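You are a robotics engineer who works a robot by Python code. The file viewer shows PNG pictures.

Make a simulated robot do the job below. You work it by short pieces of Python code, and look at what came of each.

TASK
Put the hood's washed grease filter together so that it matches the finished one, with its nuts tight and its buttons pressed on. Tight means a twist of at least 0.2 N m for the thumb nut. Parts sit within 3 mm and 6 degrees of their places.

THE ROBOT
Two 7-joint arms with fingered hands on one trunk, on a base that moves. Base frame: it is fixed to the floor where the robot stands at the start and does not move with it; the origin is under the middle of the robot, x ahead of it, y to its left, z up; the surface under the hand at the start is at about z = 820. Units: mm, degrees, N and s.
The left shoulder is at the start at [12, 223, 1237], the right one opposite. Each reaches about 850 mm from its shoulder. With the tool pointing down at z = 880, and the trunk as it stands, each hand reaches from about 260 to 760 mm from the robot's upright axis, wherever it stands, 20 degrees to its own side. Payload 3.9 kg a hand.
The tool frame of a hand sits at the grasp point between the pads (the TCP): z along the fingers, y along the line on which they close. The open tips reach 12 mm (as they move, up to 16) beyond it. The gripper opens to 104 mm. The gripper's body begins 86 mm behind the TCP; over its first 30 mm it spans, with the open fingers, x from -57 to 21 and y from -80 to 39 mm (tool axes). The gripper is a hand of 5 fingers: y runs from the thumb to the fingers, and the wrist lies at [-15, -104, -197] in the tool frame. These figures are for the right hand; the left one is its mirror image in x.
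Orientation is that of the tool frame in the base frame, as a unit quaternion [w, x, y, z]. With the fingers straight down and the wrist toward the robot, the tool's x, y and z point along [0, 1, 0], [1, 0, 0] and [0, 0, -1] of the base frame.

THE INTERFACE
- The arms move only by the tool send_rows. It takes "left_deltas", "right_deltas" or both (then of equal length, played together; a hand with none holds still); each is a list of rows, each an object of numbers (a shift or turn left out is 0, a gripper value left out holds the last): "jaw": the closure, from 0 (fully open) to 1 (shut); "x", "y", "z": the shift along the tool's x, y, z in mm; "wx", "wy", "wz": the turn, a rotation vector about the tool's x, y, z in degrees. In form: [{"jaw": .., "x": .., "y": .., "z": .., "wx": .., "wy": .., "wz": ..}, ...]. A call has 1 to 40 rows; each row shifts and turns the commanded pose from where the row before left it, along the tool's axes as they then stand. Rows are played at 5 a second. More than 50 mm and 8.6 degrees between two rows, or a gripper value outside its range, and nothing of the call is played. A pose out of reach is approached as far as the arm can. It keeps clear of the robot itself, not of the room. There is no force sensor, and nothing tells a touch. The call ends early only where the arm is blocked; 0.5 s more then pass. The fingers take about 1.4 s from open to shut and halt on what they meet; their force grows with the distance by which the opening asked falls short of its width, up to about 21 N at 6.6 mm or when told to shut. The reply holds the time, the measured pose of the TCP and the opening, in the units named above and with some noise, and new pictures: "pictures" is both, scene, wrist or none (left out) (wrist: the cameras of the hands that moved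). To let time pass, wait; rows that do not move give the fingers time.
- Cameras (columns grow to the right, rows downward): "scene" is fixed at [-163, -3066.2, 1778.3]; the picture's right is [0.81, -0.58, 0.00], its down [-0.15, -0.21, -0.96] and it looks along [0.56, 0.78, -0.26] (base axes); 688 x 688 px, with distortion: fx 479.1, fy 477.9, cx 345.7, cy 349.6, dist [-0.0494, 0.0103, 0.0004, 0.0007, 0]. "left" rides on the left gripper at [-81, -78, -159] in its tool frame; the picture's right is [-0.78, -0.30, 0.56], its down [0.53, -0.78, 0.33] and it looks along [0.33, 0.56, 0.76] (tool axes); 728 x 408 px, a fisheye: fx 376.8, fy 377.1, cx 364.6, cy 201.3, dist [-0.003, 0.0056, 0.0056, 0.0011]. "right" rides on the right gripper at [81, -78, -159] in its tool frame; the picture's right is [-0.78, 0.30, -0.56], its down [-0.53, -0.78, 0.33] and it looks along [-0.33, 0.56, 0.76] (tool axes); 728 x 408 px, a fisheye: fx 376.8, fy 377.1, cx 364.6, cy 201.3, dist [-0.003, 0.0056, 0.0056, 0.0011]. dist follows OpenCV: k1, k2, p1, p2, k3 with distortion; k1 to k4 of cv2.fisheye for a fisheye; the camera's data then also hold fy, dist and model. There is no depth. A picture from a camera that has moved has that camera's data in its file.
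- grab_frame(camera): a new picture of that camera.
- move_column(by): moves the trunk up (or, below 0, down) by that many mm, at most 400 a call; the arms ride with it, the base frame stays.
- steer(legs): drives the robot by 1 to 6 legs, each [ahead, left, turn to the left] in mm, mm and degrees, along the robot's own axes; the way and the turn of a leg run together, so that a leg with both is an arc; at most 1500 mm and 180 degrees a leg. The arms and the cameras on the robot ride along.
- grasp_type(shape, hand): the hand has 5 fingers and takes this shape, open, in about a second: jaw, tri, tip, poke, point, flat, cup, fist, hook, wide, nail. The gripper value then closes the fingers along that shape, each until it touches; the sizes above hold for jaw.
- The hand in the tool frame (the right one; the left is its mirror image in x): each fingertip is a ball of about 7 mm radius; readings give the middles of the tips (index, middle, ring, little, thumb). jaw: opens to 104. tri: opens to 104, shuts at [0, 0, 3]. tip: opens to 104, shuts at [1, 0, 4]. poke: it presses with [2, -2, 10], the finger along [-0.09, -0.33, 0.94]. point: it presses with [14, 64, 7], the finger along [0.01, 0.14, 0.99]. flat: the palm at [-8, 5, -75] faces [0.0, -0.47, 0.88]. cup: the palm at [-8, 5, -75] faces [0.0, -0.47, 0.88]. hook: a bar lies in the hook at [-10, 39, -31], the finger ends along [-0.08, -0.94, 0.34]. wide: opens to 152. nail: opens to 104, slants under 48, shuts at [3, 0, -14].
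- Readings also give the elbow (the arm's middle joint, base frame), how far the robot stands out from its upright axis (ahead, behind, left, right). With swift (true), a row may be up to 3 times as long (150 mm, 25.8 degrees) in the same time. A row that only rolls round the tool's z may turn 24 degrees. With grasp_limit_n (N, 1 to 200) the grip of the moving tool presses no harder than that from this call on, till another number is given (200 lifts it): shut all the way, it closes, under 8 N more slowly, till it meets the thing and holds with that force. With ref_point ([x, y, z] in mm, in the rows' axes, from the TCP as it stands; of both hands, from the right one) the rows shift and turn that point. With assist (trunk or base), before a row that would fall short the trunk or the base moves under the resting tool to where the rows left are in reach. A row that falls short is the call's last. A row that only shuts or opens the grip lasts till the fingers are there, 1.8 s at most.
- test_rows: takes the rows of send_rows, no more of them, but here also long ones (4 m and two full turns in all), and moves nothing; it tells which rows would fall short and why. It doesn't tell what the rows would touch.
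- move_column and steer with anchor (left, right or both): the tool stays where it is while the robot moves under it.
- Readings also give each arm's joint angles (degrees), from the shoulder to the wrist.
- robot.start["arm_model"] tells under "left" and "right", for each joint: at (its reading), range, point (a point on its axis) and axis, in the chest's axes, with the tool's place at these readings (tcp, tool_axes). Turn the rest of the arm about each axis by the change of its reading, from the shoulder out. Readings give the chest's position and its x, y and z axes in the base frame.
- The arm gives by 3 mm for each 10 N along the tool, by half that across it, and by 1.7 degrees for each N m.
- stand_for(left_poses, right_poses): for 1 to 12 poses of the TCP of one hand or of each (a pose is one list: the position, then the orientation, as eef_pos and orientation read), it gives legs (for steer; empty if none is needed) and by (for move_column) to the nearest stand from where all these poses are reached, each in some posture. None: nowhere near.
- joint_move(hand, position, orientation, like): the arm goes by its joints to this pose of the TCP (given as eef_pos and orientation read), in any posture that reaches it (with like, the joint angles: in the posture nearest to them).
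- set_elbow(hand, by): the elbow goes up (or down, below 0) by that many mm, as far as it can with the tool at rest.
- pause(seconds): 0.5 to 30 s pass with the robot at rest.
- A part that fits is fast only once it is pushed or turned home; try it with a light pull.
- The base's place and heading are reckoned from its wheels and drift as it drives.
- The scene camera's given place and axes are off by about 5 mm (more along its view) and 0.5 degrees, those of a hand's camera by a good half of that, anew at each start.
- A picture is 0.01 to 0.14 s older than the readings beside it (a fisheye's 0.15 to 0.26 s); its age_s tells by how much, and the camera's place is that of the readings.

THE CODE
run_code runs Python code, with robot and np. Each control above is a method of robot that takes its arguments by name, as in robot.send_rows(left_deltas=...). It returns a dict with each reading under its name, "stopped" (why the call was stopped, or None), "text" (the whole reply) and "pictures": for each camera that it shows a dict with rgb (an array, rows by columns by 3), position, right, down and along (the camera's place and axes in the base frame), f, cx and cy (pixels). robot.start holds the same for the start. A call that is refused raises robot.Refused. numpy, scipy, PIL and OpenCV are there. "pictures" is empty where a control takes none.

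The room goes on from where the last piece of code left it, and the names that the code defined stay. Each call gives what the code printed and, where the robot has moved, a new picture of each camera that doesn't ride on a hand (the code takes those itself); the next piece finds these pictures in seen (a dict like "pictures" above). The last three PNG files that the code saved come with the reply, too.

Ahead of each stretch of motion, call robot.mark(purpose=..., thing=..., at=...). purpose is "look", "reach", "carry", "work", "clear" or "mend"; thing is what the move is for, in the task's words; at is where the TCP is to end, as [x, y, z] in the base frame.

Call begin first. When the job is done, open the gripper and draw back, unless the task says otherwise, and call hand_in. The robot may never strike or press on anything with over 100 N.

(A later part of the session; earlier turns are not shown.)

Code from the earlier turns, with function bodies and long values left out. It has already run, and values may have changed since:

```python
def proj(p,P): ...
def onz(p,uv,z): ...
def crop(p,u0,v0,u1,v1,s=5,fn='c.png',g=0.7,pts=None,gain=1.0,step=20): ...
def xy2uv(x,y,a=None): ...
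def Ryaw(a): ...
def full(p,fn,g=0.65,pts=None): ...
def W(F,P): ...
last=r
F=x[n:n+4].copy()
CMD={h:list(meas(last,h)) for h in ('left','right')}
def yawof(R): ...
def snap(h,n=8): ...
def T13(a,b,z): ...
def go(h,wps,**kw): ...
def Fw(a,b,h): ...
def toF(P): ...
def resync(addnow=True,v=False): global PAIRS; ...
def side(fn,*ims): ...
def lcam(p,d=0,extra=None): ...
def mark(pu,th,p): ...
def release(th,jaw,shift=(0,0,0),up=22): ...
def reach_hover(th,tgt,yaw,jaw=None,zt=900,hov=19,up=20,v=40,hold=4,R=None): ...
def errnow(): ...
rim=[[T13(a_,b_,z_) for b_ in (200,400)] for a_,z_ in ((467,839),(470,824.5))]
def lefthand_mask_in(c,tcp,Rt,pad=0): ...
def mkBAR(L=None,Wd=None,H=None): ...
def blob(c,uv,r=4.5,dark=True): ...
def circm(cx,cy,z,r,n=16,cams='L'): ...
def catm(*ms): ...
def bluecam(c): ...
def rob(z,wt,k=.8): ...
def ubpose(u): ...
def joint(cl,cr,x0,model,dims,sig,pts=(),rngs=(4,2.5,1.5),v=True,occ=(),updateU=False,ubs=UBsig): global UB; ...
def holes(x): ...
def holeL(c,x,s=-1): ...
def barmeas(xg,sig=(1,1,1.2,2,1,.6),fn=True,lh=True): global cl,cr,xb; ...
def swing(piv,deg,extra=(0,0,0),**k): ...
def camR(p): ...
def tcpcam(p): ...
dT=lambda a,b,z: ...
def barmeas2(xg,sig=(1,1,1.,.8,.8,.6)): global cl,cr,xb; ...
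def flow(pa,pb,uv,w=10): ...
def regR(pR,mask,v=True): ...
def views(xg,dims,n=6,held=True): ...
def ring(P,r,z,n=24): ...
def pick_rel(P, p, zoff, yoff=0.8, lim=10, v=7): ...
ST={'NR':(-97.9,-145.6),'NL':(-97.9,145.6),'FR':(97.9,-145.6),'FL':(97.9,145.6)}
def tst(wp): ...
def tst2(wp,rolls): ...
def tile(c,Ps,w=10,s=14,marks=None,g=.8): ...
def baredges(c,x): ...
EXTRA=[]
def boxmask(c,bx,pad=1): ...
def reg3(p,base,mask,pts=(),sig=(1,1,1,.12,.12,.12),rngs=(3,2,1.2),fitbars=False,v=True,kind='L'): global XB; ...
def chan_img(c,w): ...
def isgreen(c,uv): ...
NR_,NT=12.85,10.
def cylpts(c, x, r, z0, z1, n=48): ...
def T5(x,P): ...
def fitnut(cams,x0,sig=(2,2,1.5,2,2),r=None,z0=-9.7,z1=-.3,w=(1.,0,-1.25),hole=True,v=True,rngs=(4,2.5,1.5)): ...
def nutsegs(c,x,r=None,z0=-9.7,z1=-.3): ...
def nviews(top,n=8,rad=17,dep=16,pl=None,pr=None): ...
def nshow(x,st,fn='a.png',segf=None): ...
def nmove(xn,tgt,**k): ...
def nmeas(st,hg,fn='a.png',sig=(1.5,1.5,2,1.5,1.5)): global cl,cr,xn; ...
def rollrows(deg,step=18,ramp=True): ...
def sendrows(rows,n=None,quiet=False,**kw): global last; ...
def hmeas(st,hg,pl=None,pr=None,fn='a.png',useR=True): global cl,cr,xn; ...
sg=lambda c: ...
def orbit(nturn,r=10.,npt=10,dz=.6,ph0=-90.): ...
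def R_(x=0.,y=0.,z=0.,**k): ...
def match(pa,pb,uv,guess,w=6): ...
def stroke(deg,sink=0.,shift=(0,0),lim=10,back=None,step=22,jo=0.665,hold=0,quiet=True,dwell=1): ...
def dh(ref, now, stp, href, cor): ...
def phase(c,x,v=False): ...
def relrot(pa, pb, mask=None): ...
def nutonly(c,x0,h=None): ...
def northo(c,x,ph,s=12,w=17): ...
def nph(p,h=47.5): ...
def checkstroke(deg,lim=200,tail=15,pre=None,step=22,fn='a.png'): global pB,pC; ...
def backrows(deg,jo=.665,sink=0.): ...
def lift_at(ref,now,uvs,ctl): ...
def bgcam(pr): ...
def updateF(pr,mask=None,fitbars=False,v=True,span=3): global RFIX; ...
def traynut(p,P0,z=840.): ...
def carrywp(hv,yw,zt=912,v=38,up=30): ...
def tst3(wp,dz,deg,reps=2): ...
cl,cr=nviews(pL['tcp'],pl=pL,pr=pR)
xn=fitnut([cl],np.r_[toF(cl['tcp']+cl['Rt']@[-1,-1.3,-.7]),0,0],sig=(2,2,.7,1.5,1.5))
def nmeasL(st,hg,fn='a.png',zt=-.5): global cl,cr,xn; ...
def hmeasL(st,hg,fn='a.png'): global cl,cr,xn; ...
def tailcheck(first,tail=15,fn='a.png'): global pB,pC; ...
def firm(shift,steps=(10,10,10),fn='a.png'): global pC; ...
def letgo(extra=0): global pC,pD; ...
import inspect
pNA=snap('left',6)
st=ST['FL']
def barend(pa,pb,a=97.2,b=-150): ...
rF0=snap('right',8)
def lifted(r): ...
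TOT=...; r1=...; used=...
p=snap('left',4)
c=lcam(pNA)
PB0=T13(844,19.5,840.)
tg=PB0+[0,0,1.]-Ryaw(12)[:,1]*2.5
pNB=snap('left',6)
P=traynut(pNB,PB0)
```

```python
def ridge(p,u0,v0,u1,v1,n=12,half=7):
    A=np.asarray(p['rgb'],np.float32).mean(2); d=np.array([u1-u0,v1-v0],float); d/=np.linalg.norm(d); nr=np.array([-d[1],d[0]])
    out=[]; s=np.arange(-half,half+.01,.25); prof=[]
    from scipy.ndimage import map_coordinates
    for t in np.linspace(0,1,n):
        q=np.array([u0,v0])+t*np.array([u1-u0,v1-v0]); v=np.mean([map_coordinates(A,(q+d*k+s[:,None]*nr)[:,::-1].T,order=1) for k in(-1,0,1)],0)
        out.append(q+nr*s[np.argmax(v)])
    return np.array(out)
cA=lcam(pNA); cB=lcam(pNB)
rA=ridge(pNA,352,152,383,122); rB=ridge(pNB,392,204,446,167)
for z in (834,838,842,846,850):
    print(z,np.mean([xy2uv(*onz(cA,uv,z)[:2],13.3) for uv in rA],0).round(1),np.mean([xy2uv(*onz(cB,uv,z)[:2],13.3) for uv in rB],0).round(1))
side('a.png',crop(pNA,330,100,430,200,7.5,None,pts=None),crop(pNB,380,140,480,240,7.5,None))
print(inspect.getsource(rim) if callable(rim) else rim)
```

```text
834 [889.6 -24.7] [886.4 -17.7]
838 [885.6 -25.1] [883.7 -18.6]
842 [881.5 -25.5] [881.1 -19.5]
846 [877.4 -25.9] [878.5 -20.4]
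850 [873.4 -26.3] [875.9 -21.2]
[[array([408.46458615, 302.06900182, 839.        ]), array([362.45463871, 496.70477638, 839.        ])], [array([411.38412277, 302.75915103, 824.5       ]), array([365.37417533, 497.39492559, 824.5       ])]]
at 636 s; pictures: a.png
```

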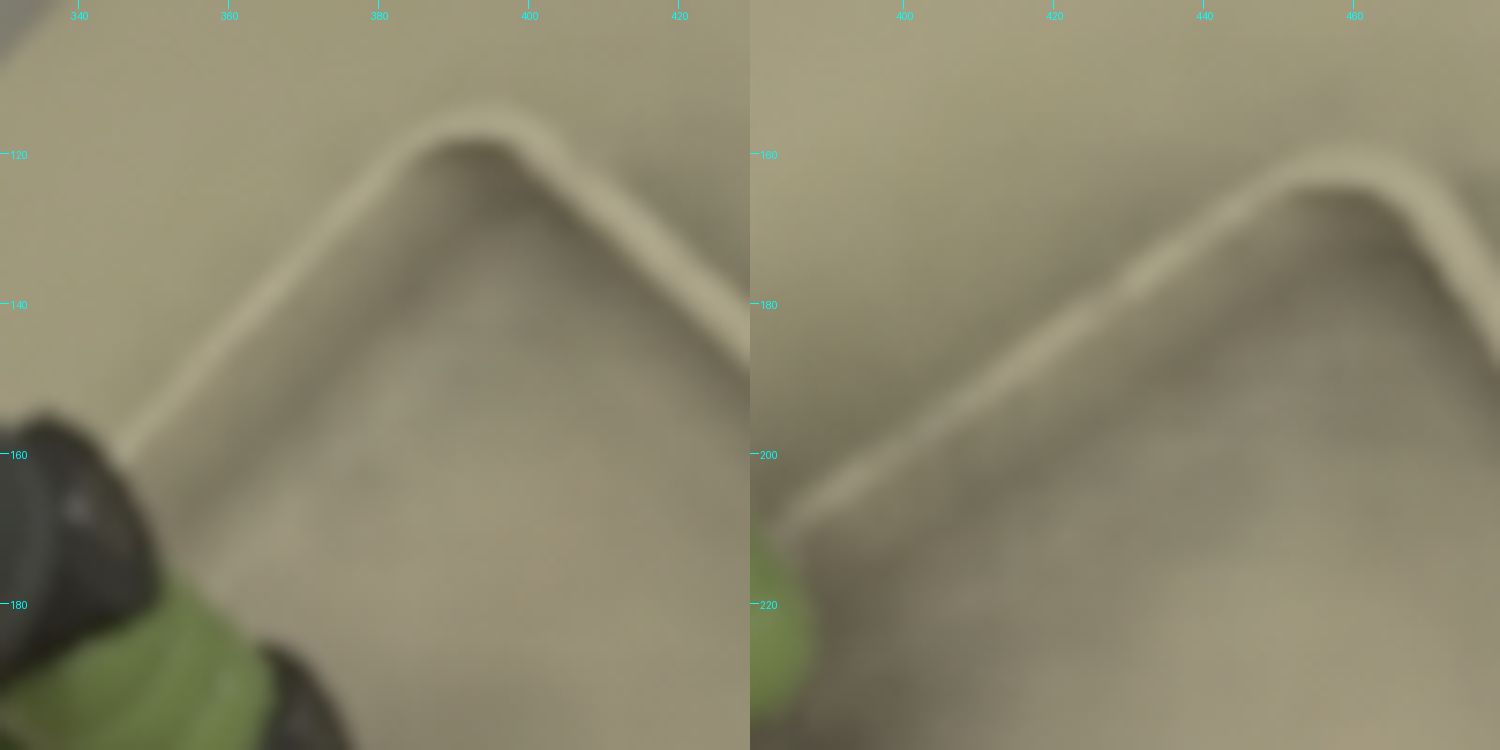

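```python
t_,Rt_=tcpcam(pNB); d=P+[0,0,13.5]-t_; p0=CMD['left'][0].copy()
go('left',[dict(p=p0+np.r_[d[:2],-3],v=4,jaw=.74),dict(p=p0+d,v=4)],blend=.4,hold=4)
pNB2=snap('left',6); P=traynut(pNB2,P)
```

```text
t 637.8 left pos [821.9 212.5 853.6] yaw 11.45 err [ 0.7 -1.9  0.4] [-0.02  0.17 -0.54] gap 28.5 stop None
   tips [[-8.5, 20.8, 3.8], [8.7, 20.3, 4.3], [0.1, -20.6, 3.0]] q [72.7, 50.8, -96.3, 49.1, 68.7, -36.4, 42.7] elb [439.1, 258.7, 1169.4]
nut [278.99 292.93  18.21   0.    -0.  ] sd [0.13 0.12 0.01 0.01 0.01] [('L', 44, 0.11, 0.16)] [[-0.2, -0.4]]
[849.8  19.2] in tool [ 0.7 -0.1 13.4]
at 638 s; pictures: scene, b.png
```

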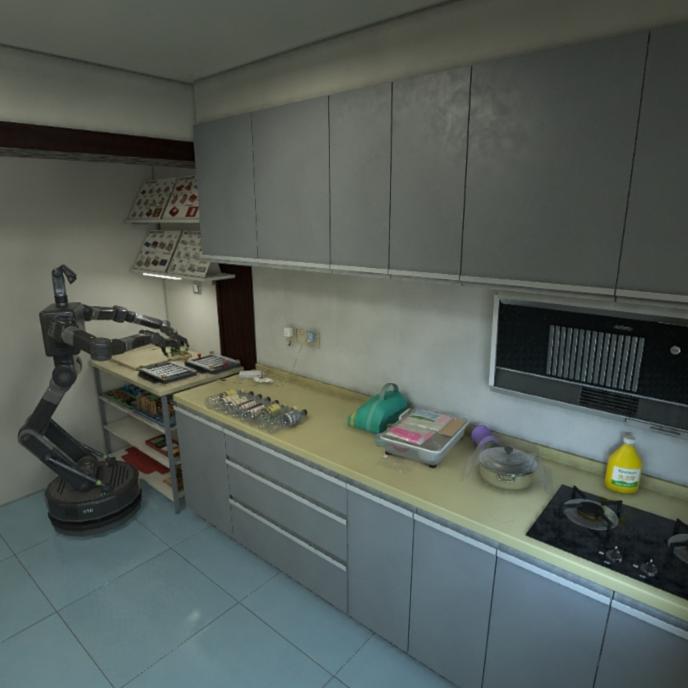

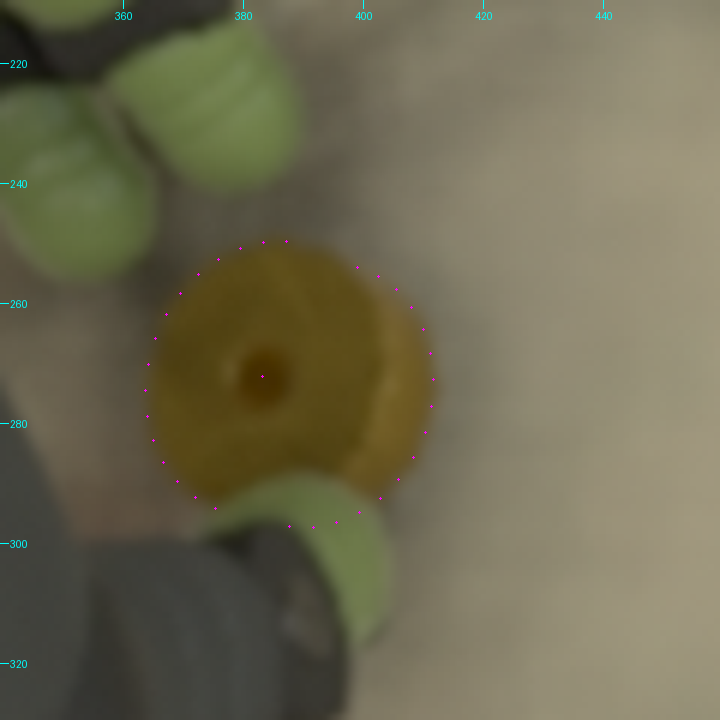

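```python
pick_rel(P,pNB2,1.5,yoff=.6,v=5)
st=ST['FR']
for yw,deg in ((45,130),(35,120),(25,100),(25,115),(15,100)):
    print(yw,deg,tst3(carrywp(Fw(*st,77),yw),27,deg))
p=snap('left',4); crop(p,320,205,450,335,5,'a.png')
```

```text
t 639.3 left pos [821.5 213.5 846.9] yaw 11.61 err [ 1.1 -1.4  5.6] [ 0.12 -0.39 -0.38] gap 27.2 stop None
   tips [[-8.5, 20.8, 3.8], [8.8, 17.6, 3.0], [0.1, -20.6, 3.0]] q [71.5, 50.1, -96.1, 47.9, 68.0, -35.0, 43.3] elb [439.2, 252.4, 1161.4]
Traceback (most recent call last):
  File "code202", line 1, in <module>
    pick_rel(P,pNB2,1.5,yoff=.6,v=5)
    ~~~~~~~~^^^^^^^^^^^^^^^^^^^^^^^^
  File "code133", line 5, in pick_rel
    if errnow()[2]>4.5: raise RuntimeError('blocked?')
                        ^^^^^^^^^^^^^^^^^^^^^^^^^^^^^^
RuntimeError: blocked?
at 639 s; pictures: scene
```

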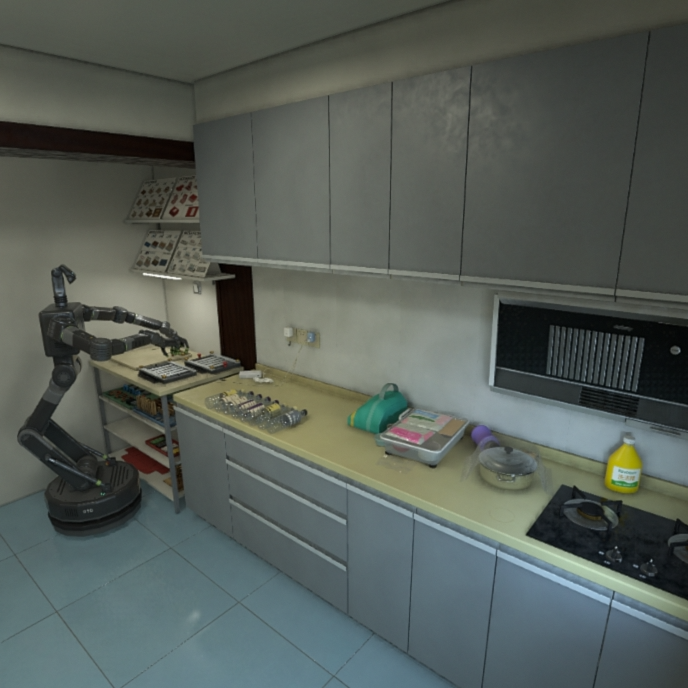

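```python
p=snap('left',6); P2=traynut(p,P); crop(p,280,150,460,330,5,'a.png'); print(last['text'][:900])
r=robot.grab_frame(camera='left'); print(r.keys())
```

```text
nut [279.72 292.82  18.21   0.     0.  ] sd [0.15 0.12 0.01 0.01 0.01] [('L', 42, -0.02, 0.24)] [[-0.2, -0.1]]
[850.5  19.1] in tool [ 0.3 -0.2  7.2]
t: 639.3
left_eef_pos: [821.5, 213.5, 846.9]
left_orientation: [0.002, 0.632, 0.775, 0.003]
left_finger_gap: 27.2
left_shape: tri
left_fingertips: [[-8.5, 20.8, 3.8], [8.8, 17.6, 3.0], [25.2, -6.6, -57.0], [35.9, -8.5, -62.2], [0.1, -20.6, 3.0]]
left_joint angles: [71.5, 50.1, -96.1, 47.9, 68.0, -35.0, 43.3]
left_elbow: [439.2, 252.4, 1161.4]
right_eef_pos: [568.3, -375.6, 1018.7]
right_orientation: [-0.028, 0.536, 0.818, 0.207]
right_finger_gap: 18.4
right_shape: jaw
right_fingertips: [[6.1, 15.5, 4.1], [-11.1, 16.2, 3.9], [-26.6, 17.1, 0.2], [-42.8, 19.7, -12.0], [-0.1, -18.1, 3.1]]
right_joint angles: [72.2, 51.0, -78.6, 99.3, -92.8, 32.3, -172.0]
right_elbow: [179.2, -635.6, 1173.5]
left joints allow a turn about the tool's z of: [10.0, -50.0]
trunk travel left (down, up): [-351.0, 40.0]
robot x, y, heading: [95.6, -127.6, -16.5]
stands out: [653.0, 334.0, 596.0, 538.0]
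chest positio
dict_keys(['stopped', 'text', 'taken', 'pictures'])
at 639 s; pictures: b.png, a.png
```

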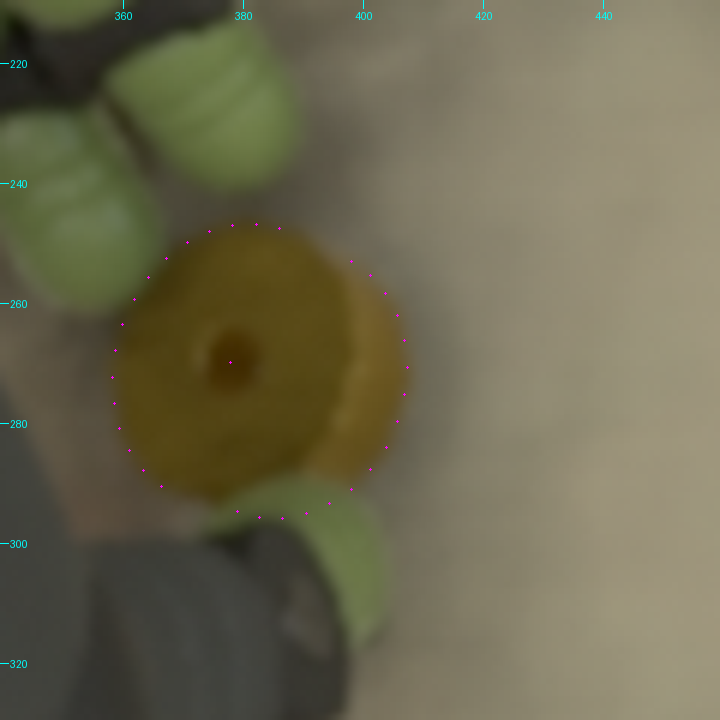

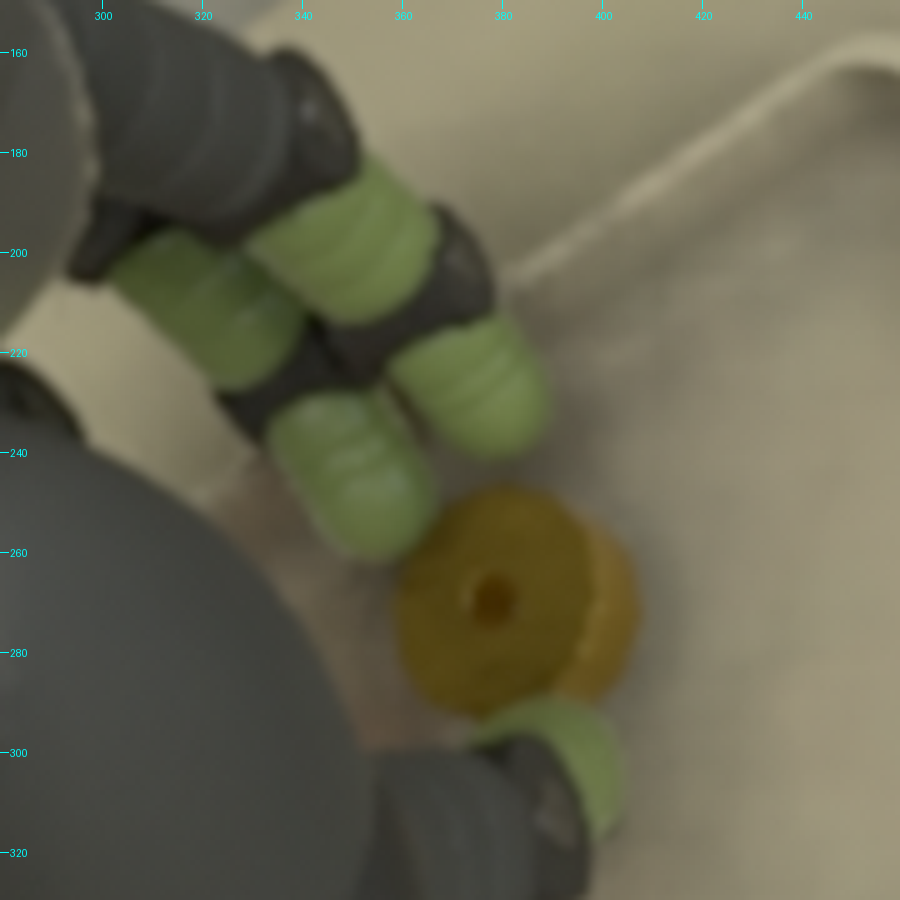

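```python
p0=CMD['left'][0].copy(); Rt=CMD['left'][1]; yv=np.r_[Rt[:2,1],0]
mark('mend','thumb nut',p0-yv*13)
go('left',[dict(p=p0+[0,0,4.8],v=4),dict(p=p0-yv*6+[0,0,3.2],v=3),dict(p=p0-yv*13+[0,0,.2],v=3)],blend=.3,hold=4)
pNB3=snap('left',6); P=traynut(pNB3,P-yv*10); crop(pNB3,280,150,460,330,5,'a.png')
```

```text
t 641.7 left pos [809.6 212.5 841.5] yaw 11.45 err [1.9 0.3 0. ] [-0.07 -0.08 -0.54] gap 28.3 stop None
   tips [[-8.2, 20.2, 3.4], [8.3, 21.3, 3.9], [0.1, -20.6, 3.0]] q [71.3, 52.9, -96.7, 53.8, 63.8, -35.6, 48.6] elb [430.9, 268.4, 1164.0]
nut [267.98 296.61  18.21   0.    -0.  ] sd [0.14 0.13 0.01 0.01 0.01] [('L', 48, -0.23, 0.3)] [[-0.4, -0.6]]
[838.9  23.1] in tool [2.8 2.  2.5]
at 642 s; pictures: scene, b.png, a.png
```

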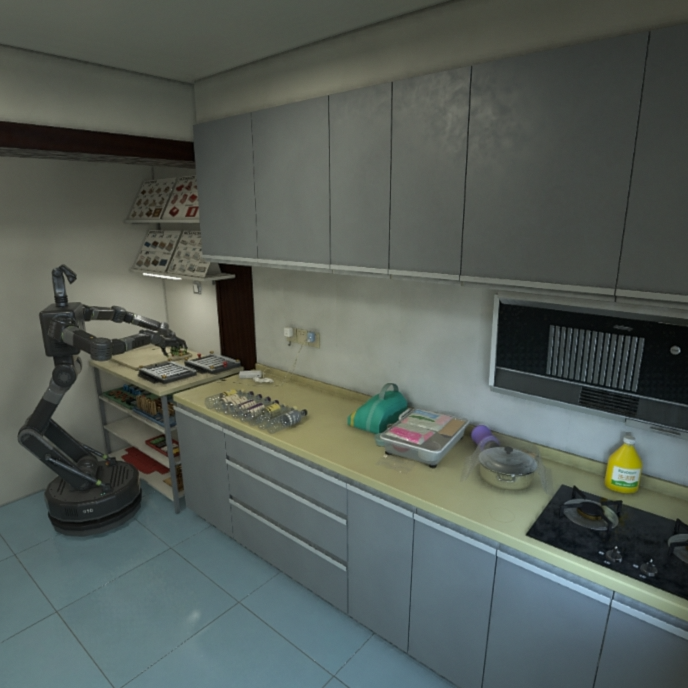

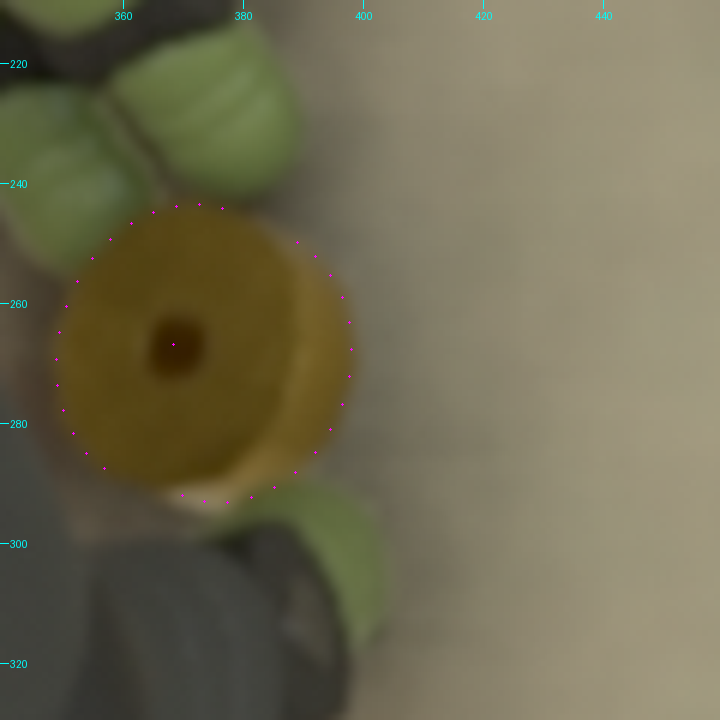

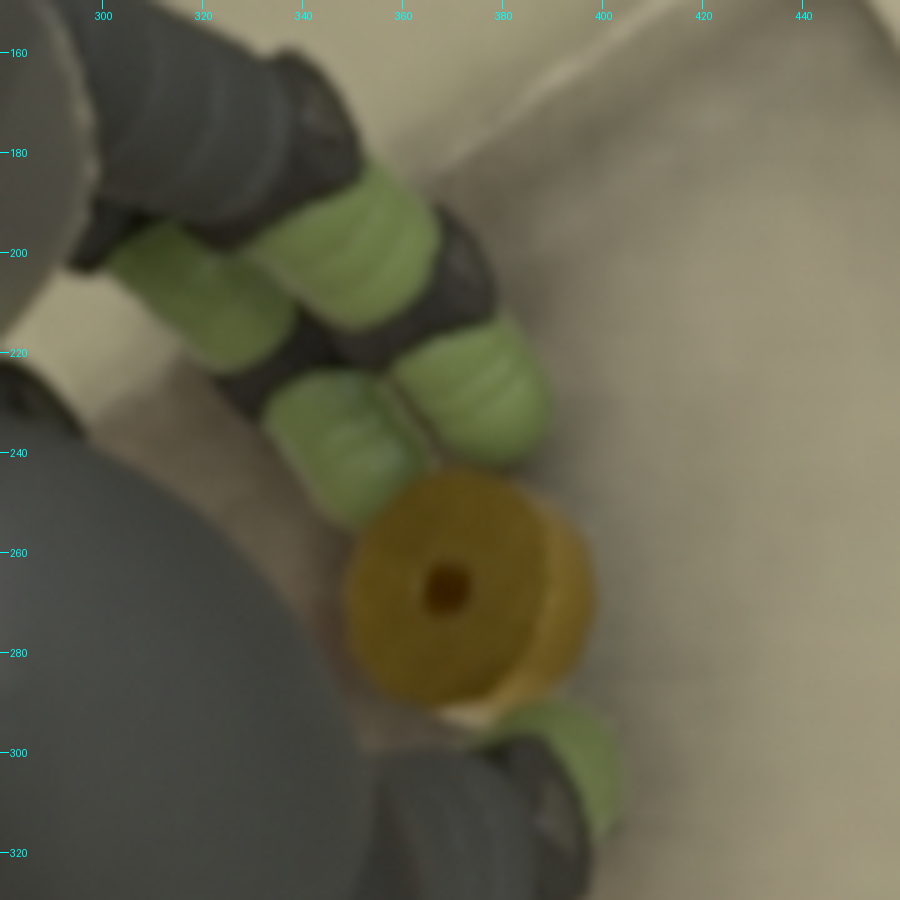

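```python
mark('reach','thumb nut',CMD['left'][0])
sendrows([R_(2.2,1.6,.3),dict(jaw=1.0),R_()],grasp_limit_n=10)
st=ST['FR']
for yw,deg in ((45,130),(35,120),(25,100),(25,115),(15,100)):
    print(yw,deg,tst3(carrywp(Fw(*st,77),yw),27,deg))
p=snap('left',4); P=traynut(p,P)
```

```text
t 643.0 left pos [809.8 214.7 840. ] yaw 11.45 err [ 1.   0.  -1.2] [-0.07 -0.08 -0.54] gap 21.4 stop None
   tips [[-8.6, 15.9, 4.4], [8.5, 16.9, 4.7], [-0.6, -17.7, 3.1]] q [72.2, 52.5, -99.1, 52.8, 65.6, -34.4, 48.3] elb [433.5, 263.6, 1167.1]
45 130 (37, 'left hand would fall short: row 19, 20, 21, 25, 29, 33, 37 (row 19: the arm is stretched; short by 13.0 mm and 1.0 degrees; the last pose is in reach with the trunk moved by -50.0 mm; with a')
35 120 (37, 'left hand would fall short: row 25, 33 (row 25: the arm is stretched; short by 2.0 mm and 4.0 degrees; another posture of the arm reaches the last pose; with assist the robot looks for a pla')
25 100 (37, 'every row is in reach')
25 115 (37, 'left hand would fall short: row 25, 33 (row 25: the arm is stretched; short by 1.0 mm and 9.0 degrees; another posture of the arm reaches the last pose; with assist the robot looks for a pla')
15 100 (37, 'left hand would fall short: row 25, 33 (row 25: the arm is stretched; short by 1.0 mm and 5.0 degrees; another posture of the arm reaches the last pose; with assist the robot looks for a pla')
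nut [264.98 295.1   18.21  -0.     0.  ] sd [0.17 0.12 0.01 0.01 0.01] [('L', 37, 0.24, 0.27)] [[-0.3, -0.0]]
[835.8  21.6] in tool [-0.3 -0.7 -0. ]
at 643 s; pictures: scene, b.png
```

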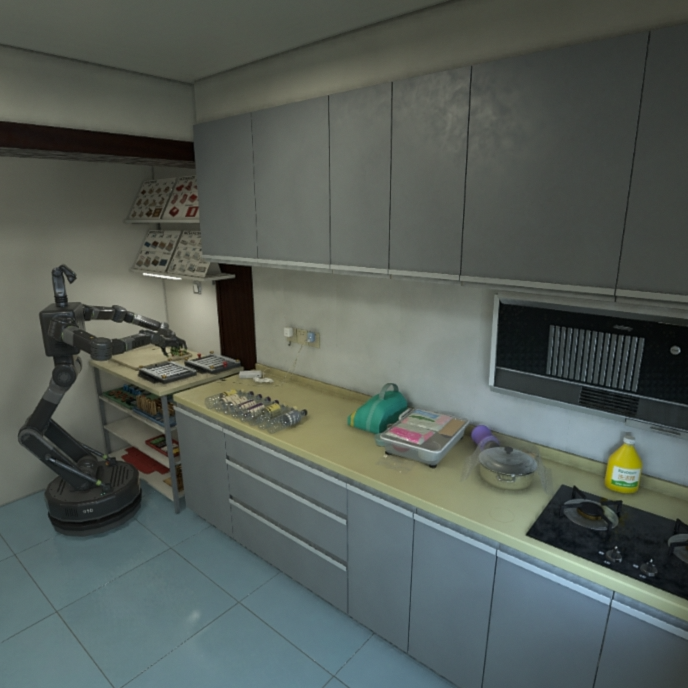

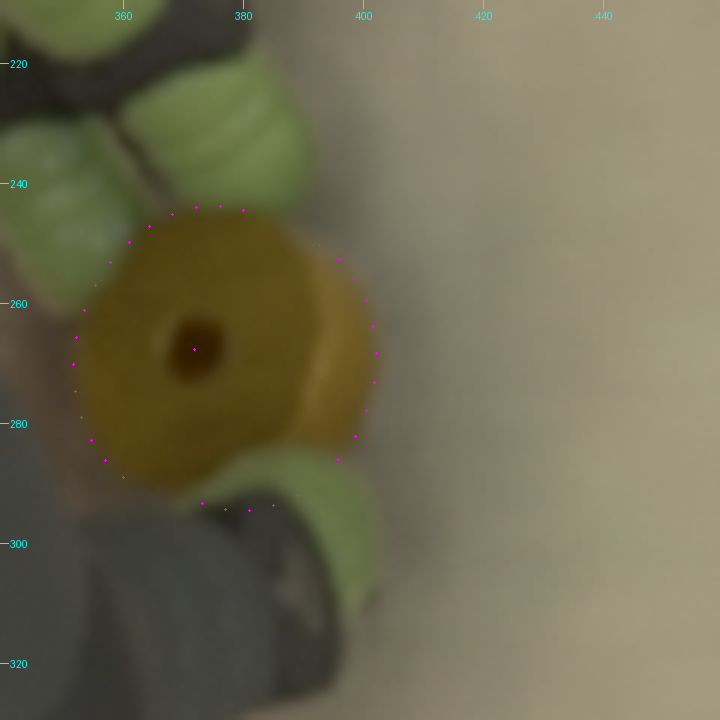

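```python
st=ST['FR']; mark('carry','thumb nut',Fw(*st,50))
go('left',carrywp(Fw(*st,77),25),hold=5); resync()
nmeasL(st,77); x2=fitnut([cl,cr],xn,sig=(2,2,1.5,3,3),hole=False); cl77,cr77=cl,cr
```

```text
t 649.0 left pos [ 736.8 -253.3  899.6] yaw 24.50 err [-0.6 -0.7  0.8] [-0.12 -0.19 -0.5 ] gap 20.2 stop None
   tips [[-8.6, 15.9, 4.4], [8.5, 16.9, 4.7], [-0.6, -17.7, 3.1]] q [77.8, -2.4, -95.2, 39.4, 47.3, -76.0, 93.0] elb [465.6, -36.3, 1164.9]
reg3 L [-1.38 -1.04 -0.2   0.01 -0.08 -0.02] (83, np.float64(0.27), [])
reg3 R [ 1.45  1.14 -0.35 -0.03 -0.06  0.07] (801, np.float64(0.18), [])
nut [  97.76 -145.86   78.23   -0.49    0.5 ] sd [0.24 0.26 0.38 0.93 0.96] [('L', 36, 0.44, 0.46)] [[-0.0, 0.2]]
off [-0.14 -0.26] h 78.23 tcp [  98.41 -144.84   78.05] in tool [-0.86 -0.86 -0.17] err [-0.5 -0.7  0.7]
nut [  98.62 -144.43   75.68   -0.35    0.93] sd [0.33 0.36 0.63 1.78 2.27] [('L', 37, 0.1, 0.22), ('R', 18, -0.69, 0.69)] []
at 649 s; pictures: scene, a.png
```

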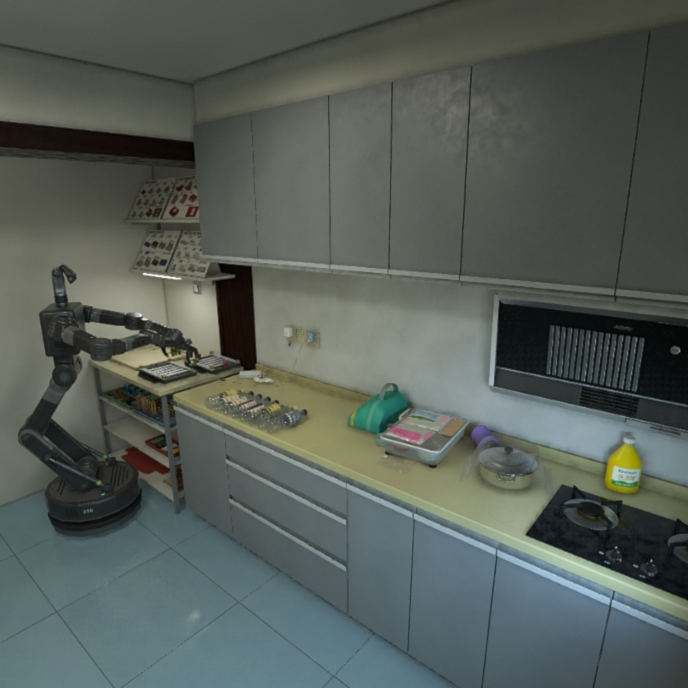

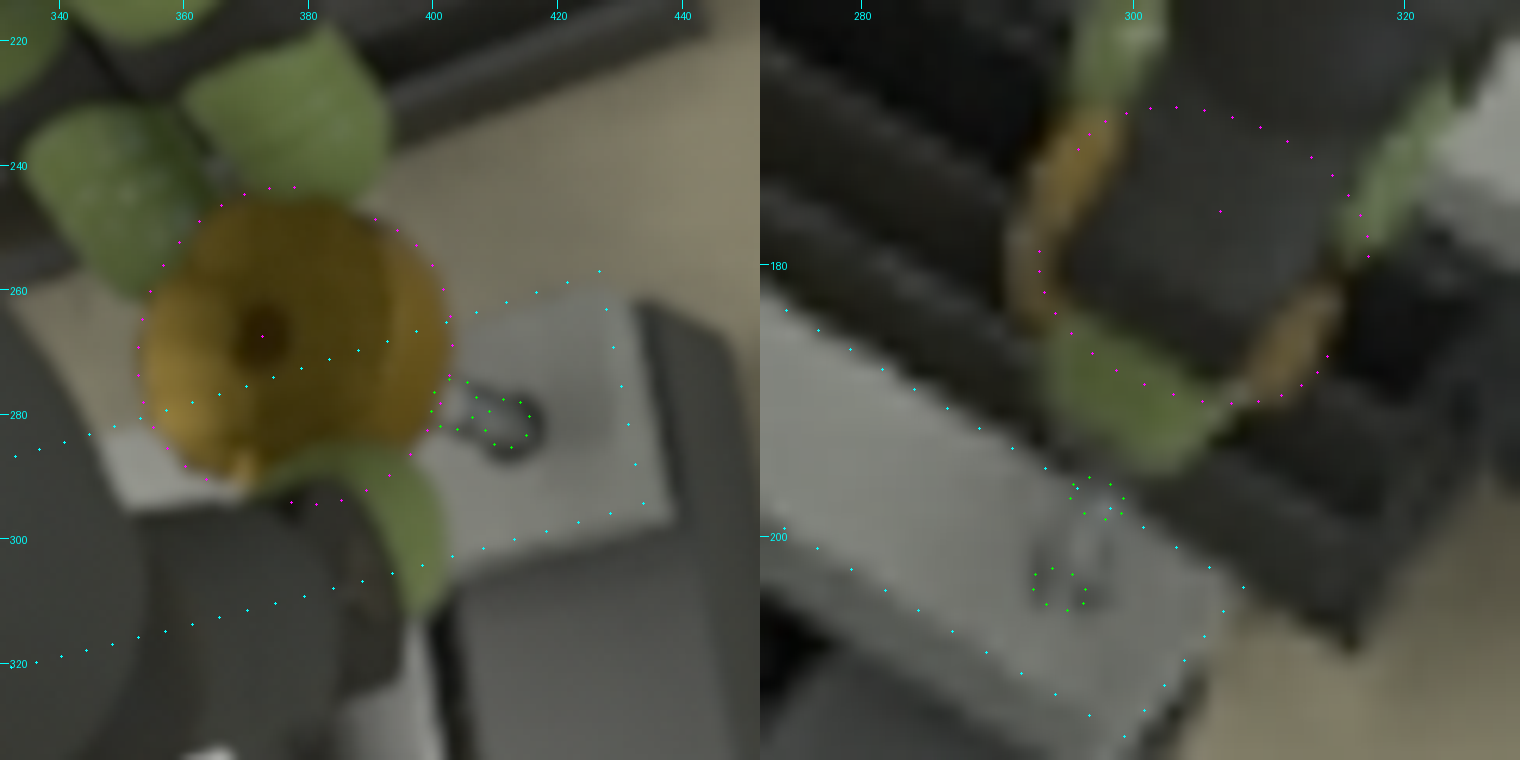

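```python
side('a.png',crop(cr,0,60,380,400,2.4,None),crop(cl,230,60,610,400,2.4,None))
```

```text
at 649 s; pictures: a.png
```

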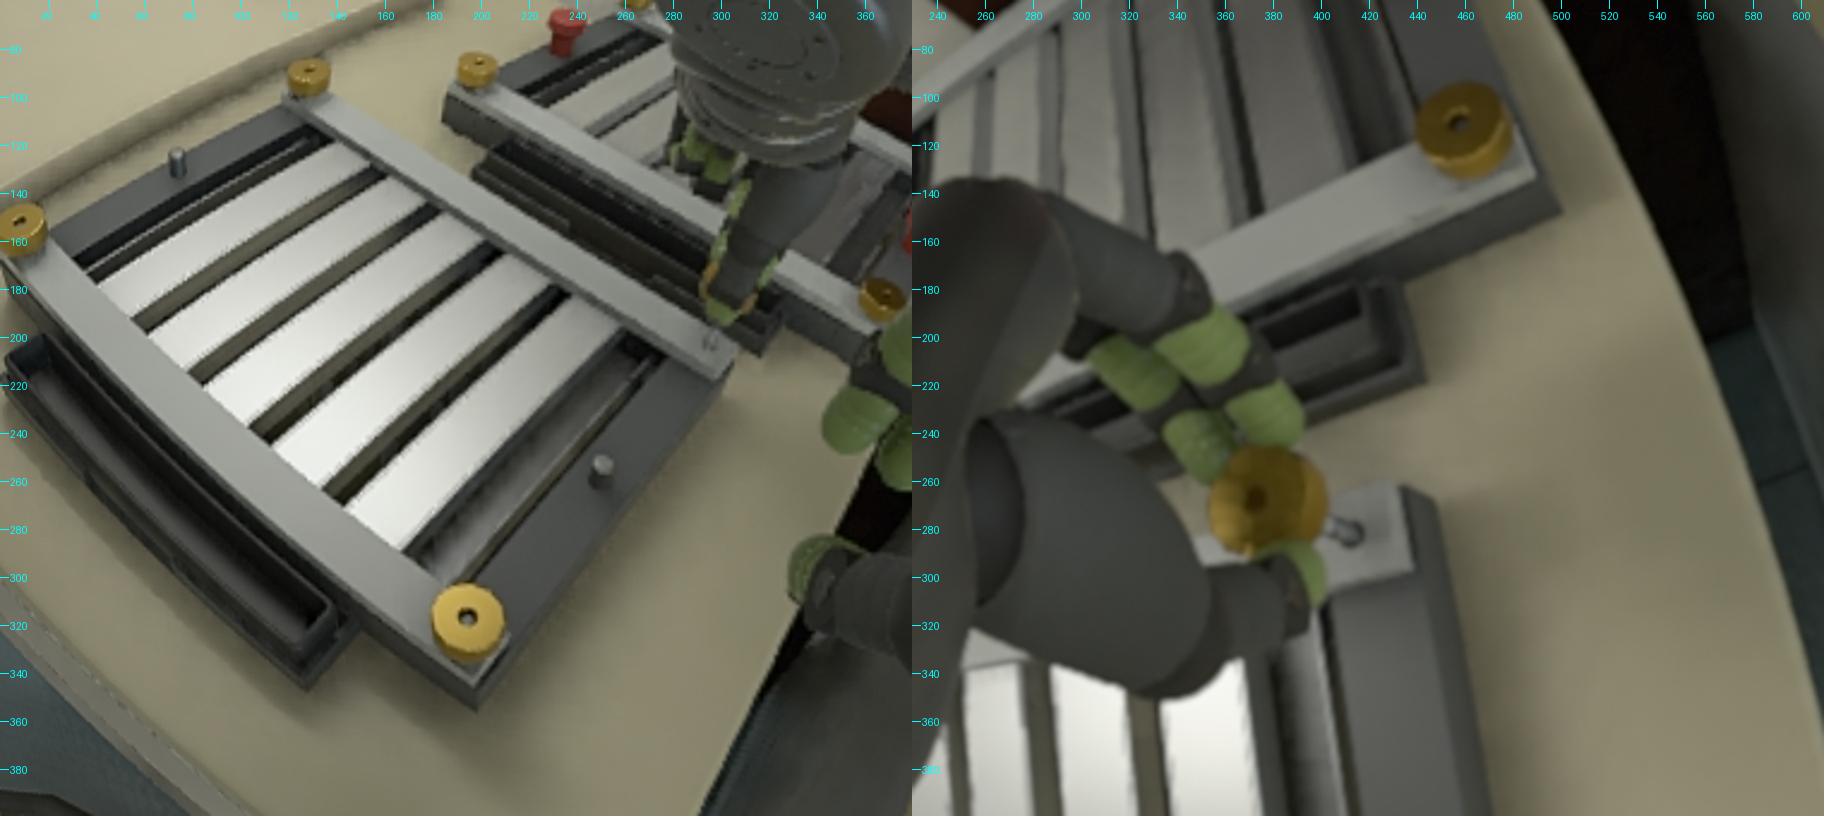

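```python
for c in (cl,cr): print(proj(c,Fw(*st,32)).round(2),proj(c,Fw(*st,43.5)).round(2))
side('a.png',crop(cl,394,266,424,296,24,None,g=.9,gain=1.5,step=5),crop(cr,281,186,311,216,24,None,g=.9,gain=1.5,step=5))
side('b.png',crop(cr,284,160,324,200,18,None,g=.6,gain=1.3,step=5),crop(rF0,281,186,311,216,24,None,g=.9,gain=1.2,step=5))
```

```text
[412.09 281.57] [403.42 278.53]
[294.63 203.96] [297.39 197.3 ]
at 649 s; pictures: a.png, b.png
```

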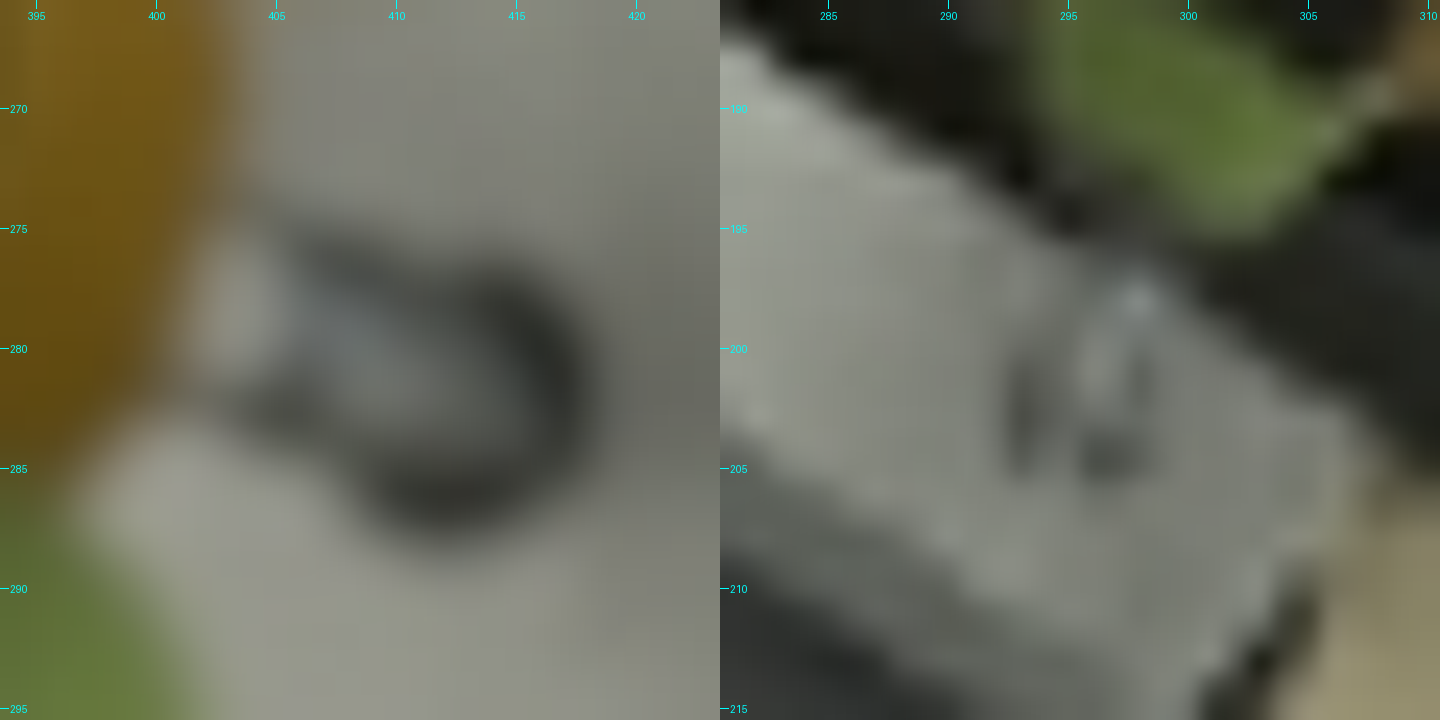

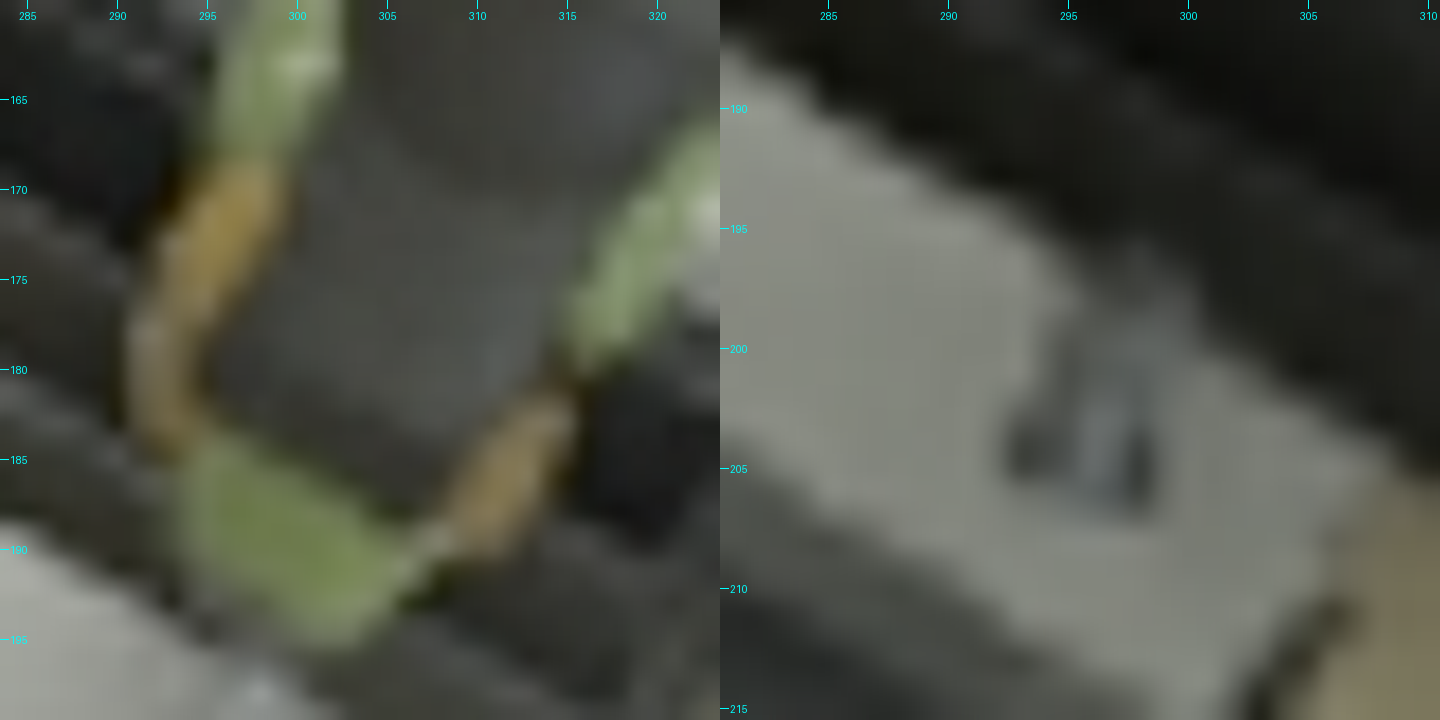

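```python
print(toF(cl['position']).round(1),toF(cr['position']).round(1))
n_=np.array([.924,.383])
for dz in (0,1,2,3,4,6):
    P0=W(F,xn[:3]); d=P0-cl['position']; d/=-d[2]; P1=P0+d*dz; x=np.r_[toF(P1),0,0]
    uv=proj(cr,T5(x,cylpts(cr,x,NR_,-9.7,-.3,180)[0])); s=uv@n_; s2=uv@np.array([-.383,.924])
    print(dz,x[:3].round(2),'n range',s.min().round(2),s.max().round(2),'mid',((s.min()+s.max())/2).round(2),'v range',s2.min().round(1),s2.max().round(1))
from scipy.ndimage import map_coordinates
A=(np.asarray(cr['rgb'],float)/255)
for t in (44,47,50,53,56,59):
    s=np.arange(331,367,1.); q=s[:,None]*n_+t*np.array([-.383,.924])
    print(t,[int(255*map_coordinates(A[...,0],q[i:i+1,::-1].T,order=1)[0]) for i in range(len(s))])
```

```text
[  37.7 -240.5  239.3] [-225.2 -219.1  338.5]
0 [  97.76 -145.86   78.23] n range 339.17 362.13 mid 350.65 v range 38.4 59.3
1 [  98.13 -145.28   77.23] n range 338.76 361.67 mid 350.21 v range 38.8 59.7
2 [  98.51 -144.69   76.23] n range 338.35 361.2 mid 349.77 v range 39.3 60.1
3 [  98.88 -144.1    75.23] n range 337.94 360.74 mid 349.34 v range 39.7 60.5
4 [  99.25 -143.51   74.23] n range 337.53 360.28 mid 348.9 v range 40.1 60.9
6 [ 100.   -142.34   72.23] n range 336.72 359.36 mid 348.04 v range 41.0 61.7
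44 [5, 5, 4, 4, 3, 11, 29, 55, 71, 73, 61, 36, 20, 19, 21, 22, 23, 23, 23, 23, 24, 24, 26, 27, 28, 29, 30, 27, 30, 38, 35, 24, 16, 14, 14, 17]
47 [3, 3, 3, 3, 5, 18, 45, 66, 72, 66, 49, 28, 22, 21, 21, 22, 23, 24, 23, 23, 23, 24, 26, 27, 28, 32, 31, 27, 23, 23, 16, 7, 6, 7, 7, 6]
50 [21, 19, 17, 15, 16, 19, 32, 51, 59, 55, 30, 19, 18, 19, 20, 21, 22, 23, 24, 24, 25, 26, 27, 28, 27, 28, 30, 44, 55, 50, 32, 13, 4, 4, 5, 5]
53 [12, 12, 11, 10, 10, 15, 42, 54, 48, 35, 19, 14, 14, 14, 15, 15, 15, 15, 15, 14, 15, 16, 16, 16, 16, 23, 38, 54, 61, 56, 38, 17, 8, 9, 10, 8]
56 [9, 8, 8, 7, 7, 6, 8, 29, 40, 45, 42, 37, 31, 28, 27, 23, 20, 19, 20, 18, 16, 17, 14, 13, 16, 29, 47, 53, 49, 40, 24, 15, 17, 17, 17, 18]
59 [30, 29, 25, 23, 25, 22, 17, 20, 21, 21, 25, 35, 45, 48, 45, 45, 47, 47, 48, 49, 49, 51, 50, 50, 54, 54, 31, 12, 9, 10, 11, 12, 12, 11, 12, 12]
at 649 s; pictures: none, as the robot has not moved
```

```python
xe=np.r_[98.3,-144.55,76.7]
go('left',[nmove(xe,(*st,72),v=5),nmove(xe,(*st,59.7),v=5)],blend=.4,hold=4)
nmeasL(st,59.7,zt=1.2)
A=(np.asarray(cr['rgb'],float)/255)
uv=proj(cr,T5(xn,cylpts(cr,xn,NR_,-9.7,-.3,180)[0])); s=uv@n_; s2=uv@np.array([-.383,.924]); print(s.min().round(2),s.max().round(2),s2.min().round(1),s2.max().round(1))
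for t in np.round(s2.max())-np.array([15,12,9,6,3,0]):
    s=np.arange(331,367,1.); q=s[:,None]*n_+t*np.array([-.383,.924])
    print(t,[int(255*map_coordinates(A[...,0]-A[...,2],q[i:i+1,::-1].T,order=1)[0]) for i in range(len(s))])
```

```text
t 650.9 left pos [ 735.7 -252.7  882.3] yaw 24.50 err [-1.4  1.   0.4] [-0.05 -0.08 -0.49] gap 20.2 stop None
   tips [[-8.6, 15.9, 4.4], [8.5, 16.9, 4.7], [-0.6, -17.7, 3.1]] q [76.0, -3.7, -95.4, 36.5, 46.4, -74.0, 92.8] elb [460.7, -41.7, 1158.6]
reg3 L [-0.13 -0.61  0.21  0.02 -0.02  0.01] (63, np.float64(0.24), [])
reg3 R [ 1.48  1.04 -0.44 -0.04 -0.06  0.07] (772, np.float64(0.16), [])
nut [  97.34 -145.82   59.78   -0.19    0.23] sd [0.22 0.25 0.37 0.91 0.95] [('L', 37, 0.2, 0.23)] [[0.4, 0.1]]
off [-0.56 -0.22] h 59.78 tcp [  97.57 -145.49   61.11] in tool [-0.27 -0.31  1.33] err [-1.4  1.   0.4]
339.27 361.63 51.3 72.0
57.0 [1, 1, 1, 1, 2, 5, 14, 27, 38, 43, 37, 23, 10, 4, 2, 2, 2, 2, 2, 2, 2, 2, 2, 1, 0, 0, 2, 7, 14, 19, 17, 11, 5, 2, 1, 1]
60.0 [2, 2, 2, 2, 2, 6, 15, 29, 41, 43, 35, 22, 10, 5, 3, 2, 2, 2, 2, 2, 2, 2, 2, 1, 0, 0, 3, 10, 18, 20, 15, 8, 3, 1, 0, 0]
63.0 [3, 3, 3, 3, 3, 5, 11, 21, 31, 34, 26, 15, 6, 3, 2, 2, 2, 2, 2, 2, 2, 1, 1, 1, 1, 3, 10, 19, 27, 28, 20, 10, 4, 1, 1, 1]
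66.0 [3, 3, 3, 2, 3, 4, 7, 14, 23, 25, 19, 11, 5, 3, 2, 2, 2, 2, 2, 2, 2, 2, 1, 1, 2, 7, 16, 28, 33, 30, 19, 9, 2, 1, 1, 1]
69.0 [4, 4, 4, 4, 4, 3, 4, 6, 11, 15, 15, 12, 11, 10, 9, 8, 7, 7, 6, 5, 4, 4, 4, 4, 5, 9, 15, 19, 19, 13, 7, 4, 2, 2, 3, 2]
72.0 [4, 4, 4, 4, 4, 4, 4, 4, 4, 4, 5, 7, 10, 14, 17, 20, 21, 21, 20, 20, 20, 20, 20, 19, 18, 15, 12, 8, 4, 3, 4, 6, 9, 11, 14, 15]
at 651 s; pictures: scene, a.png
```

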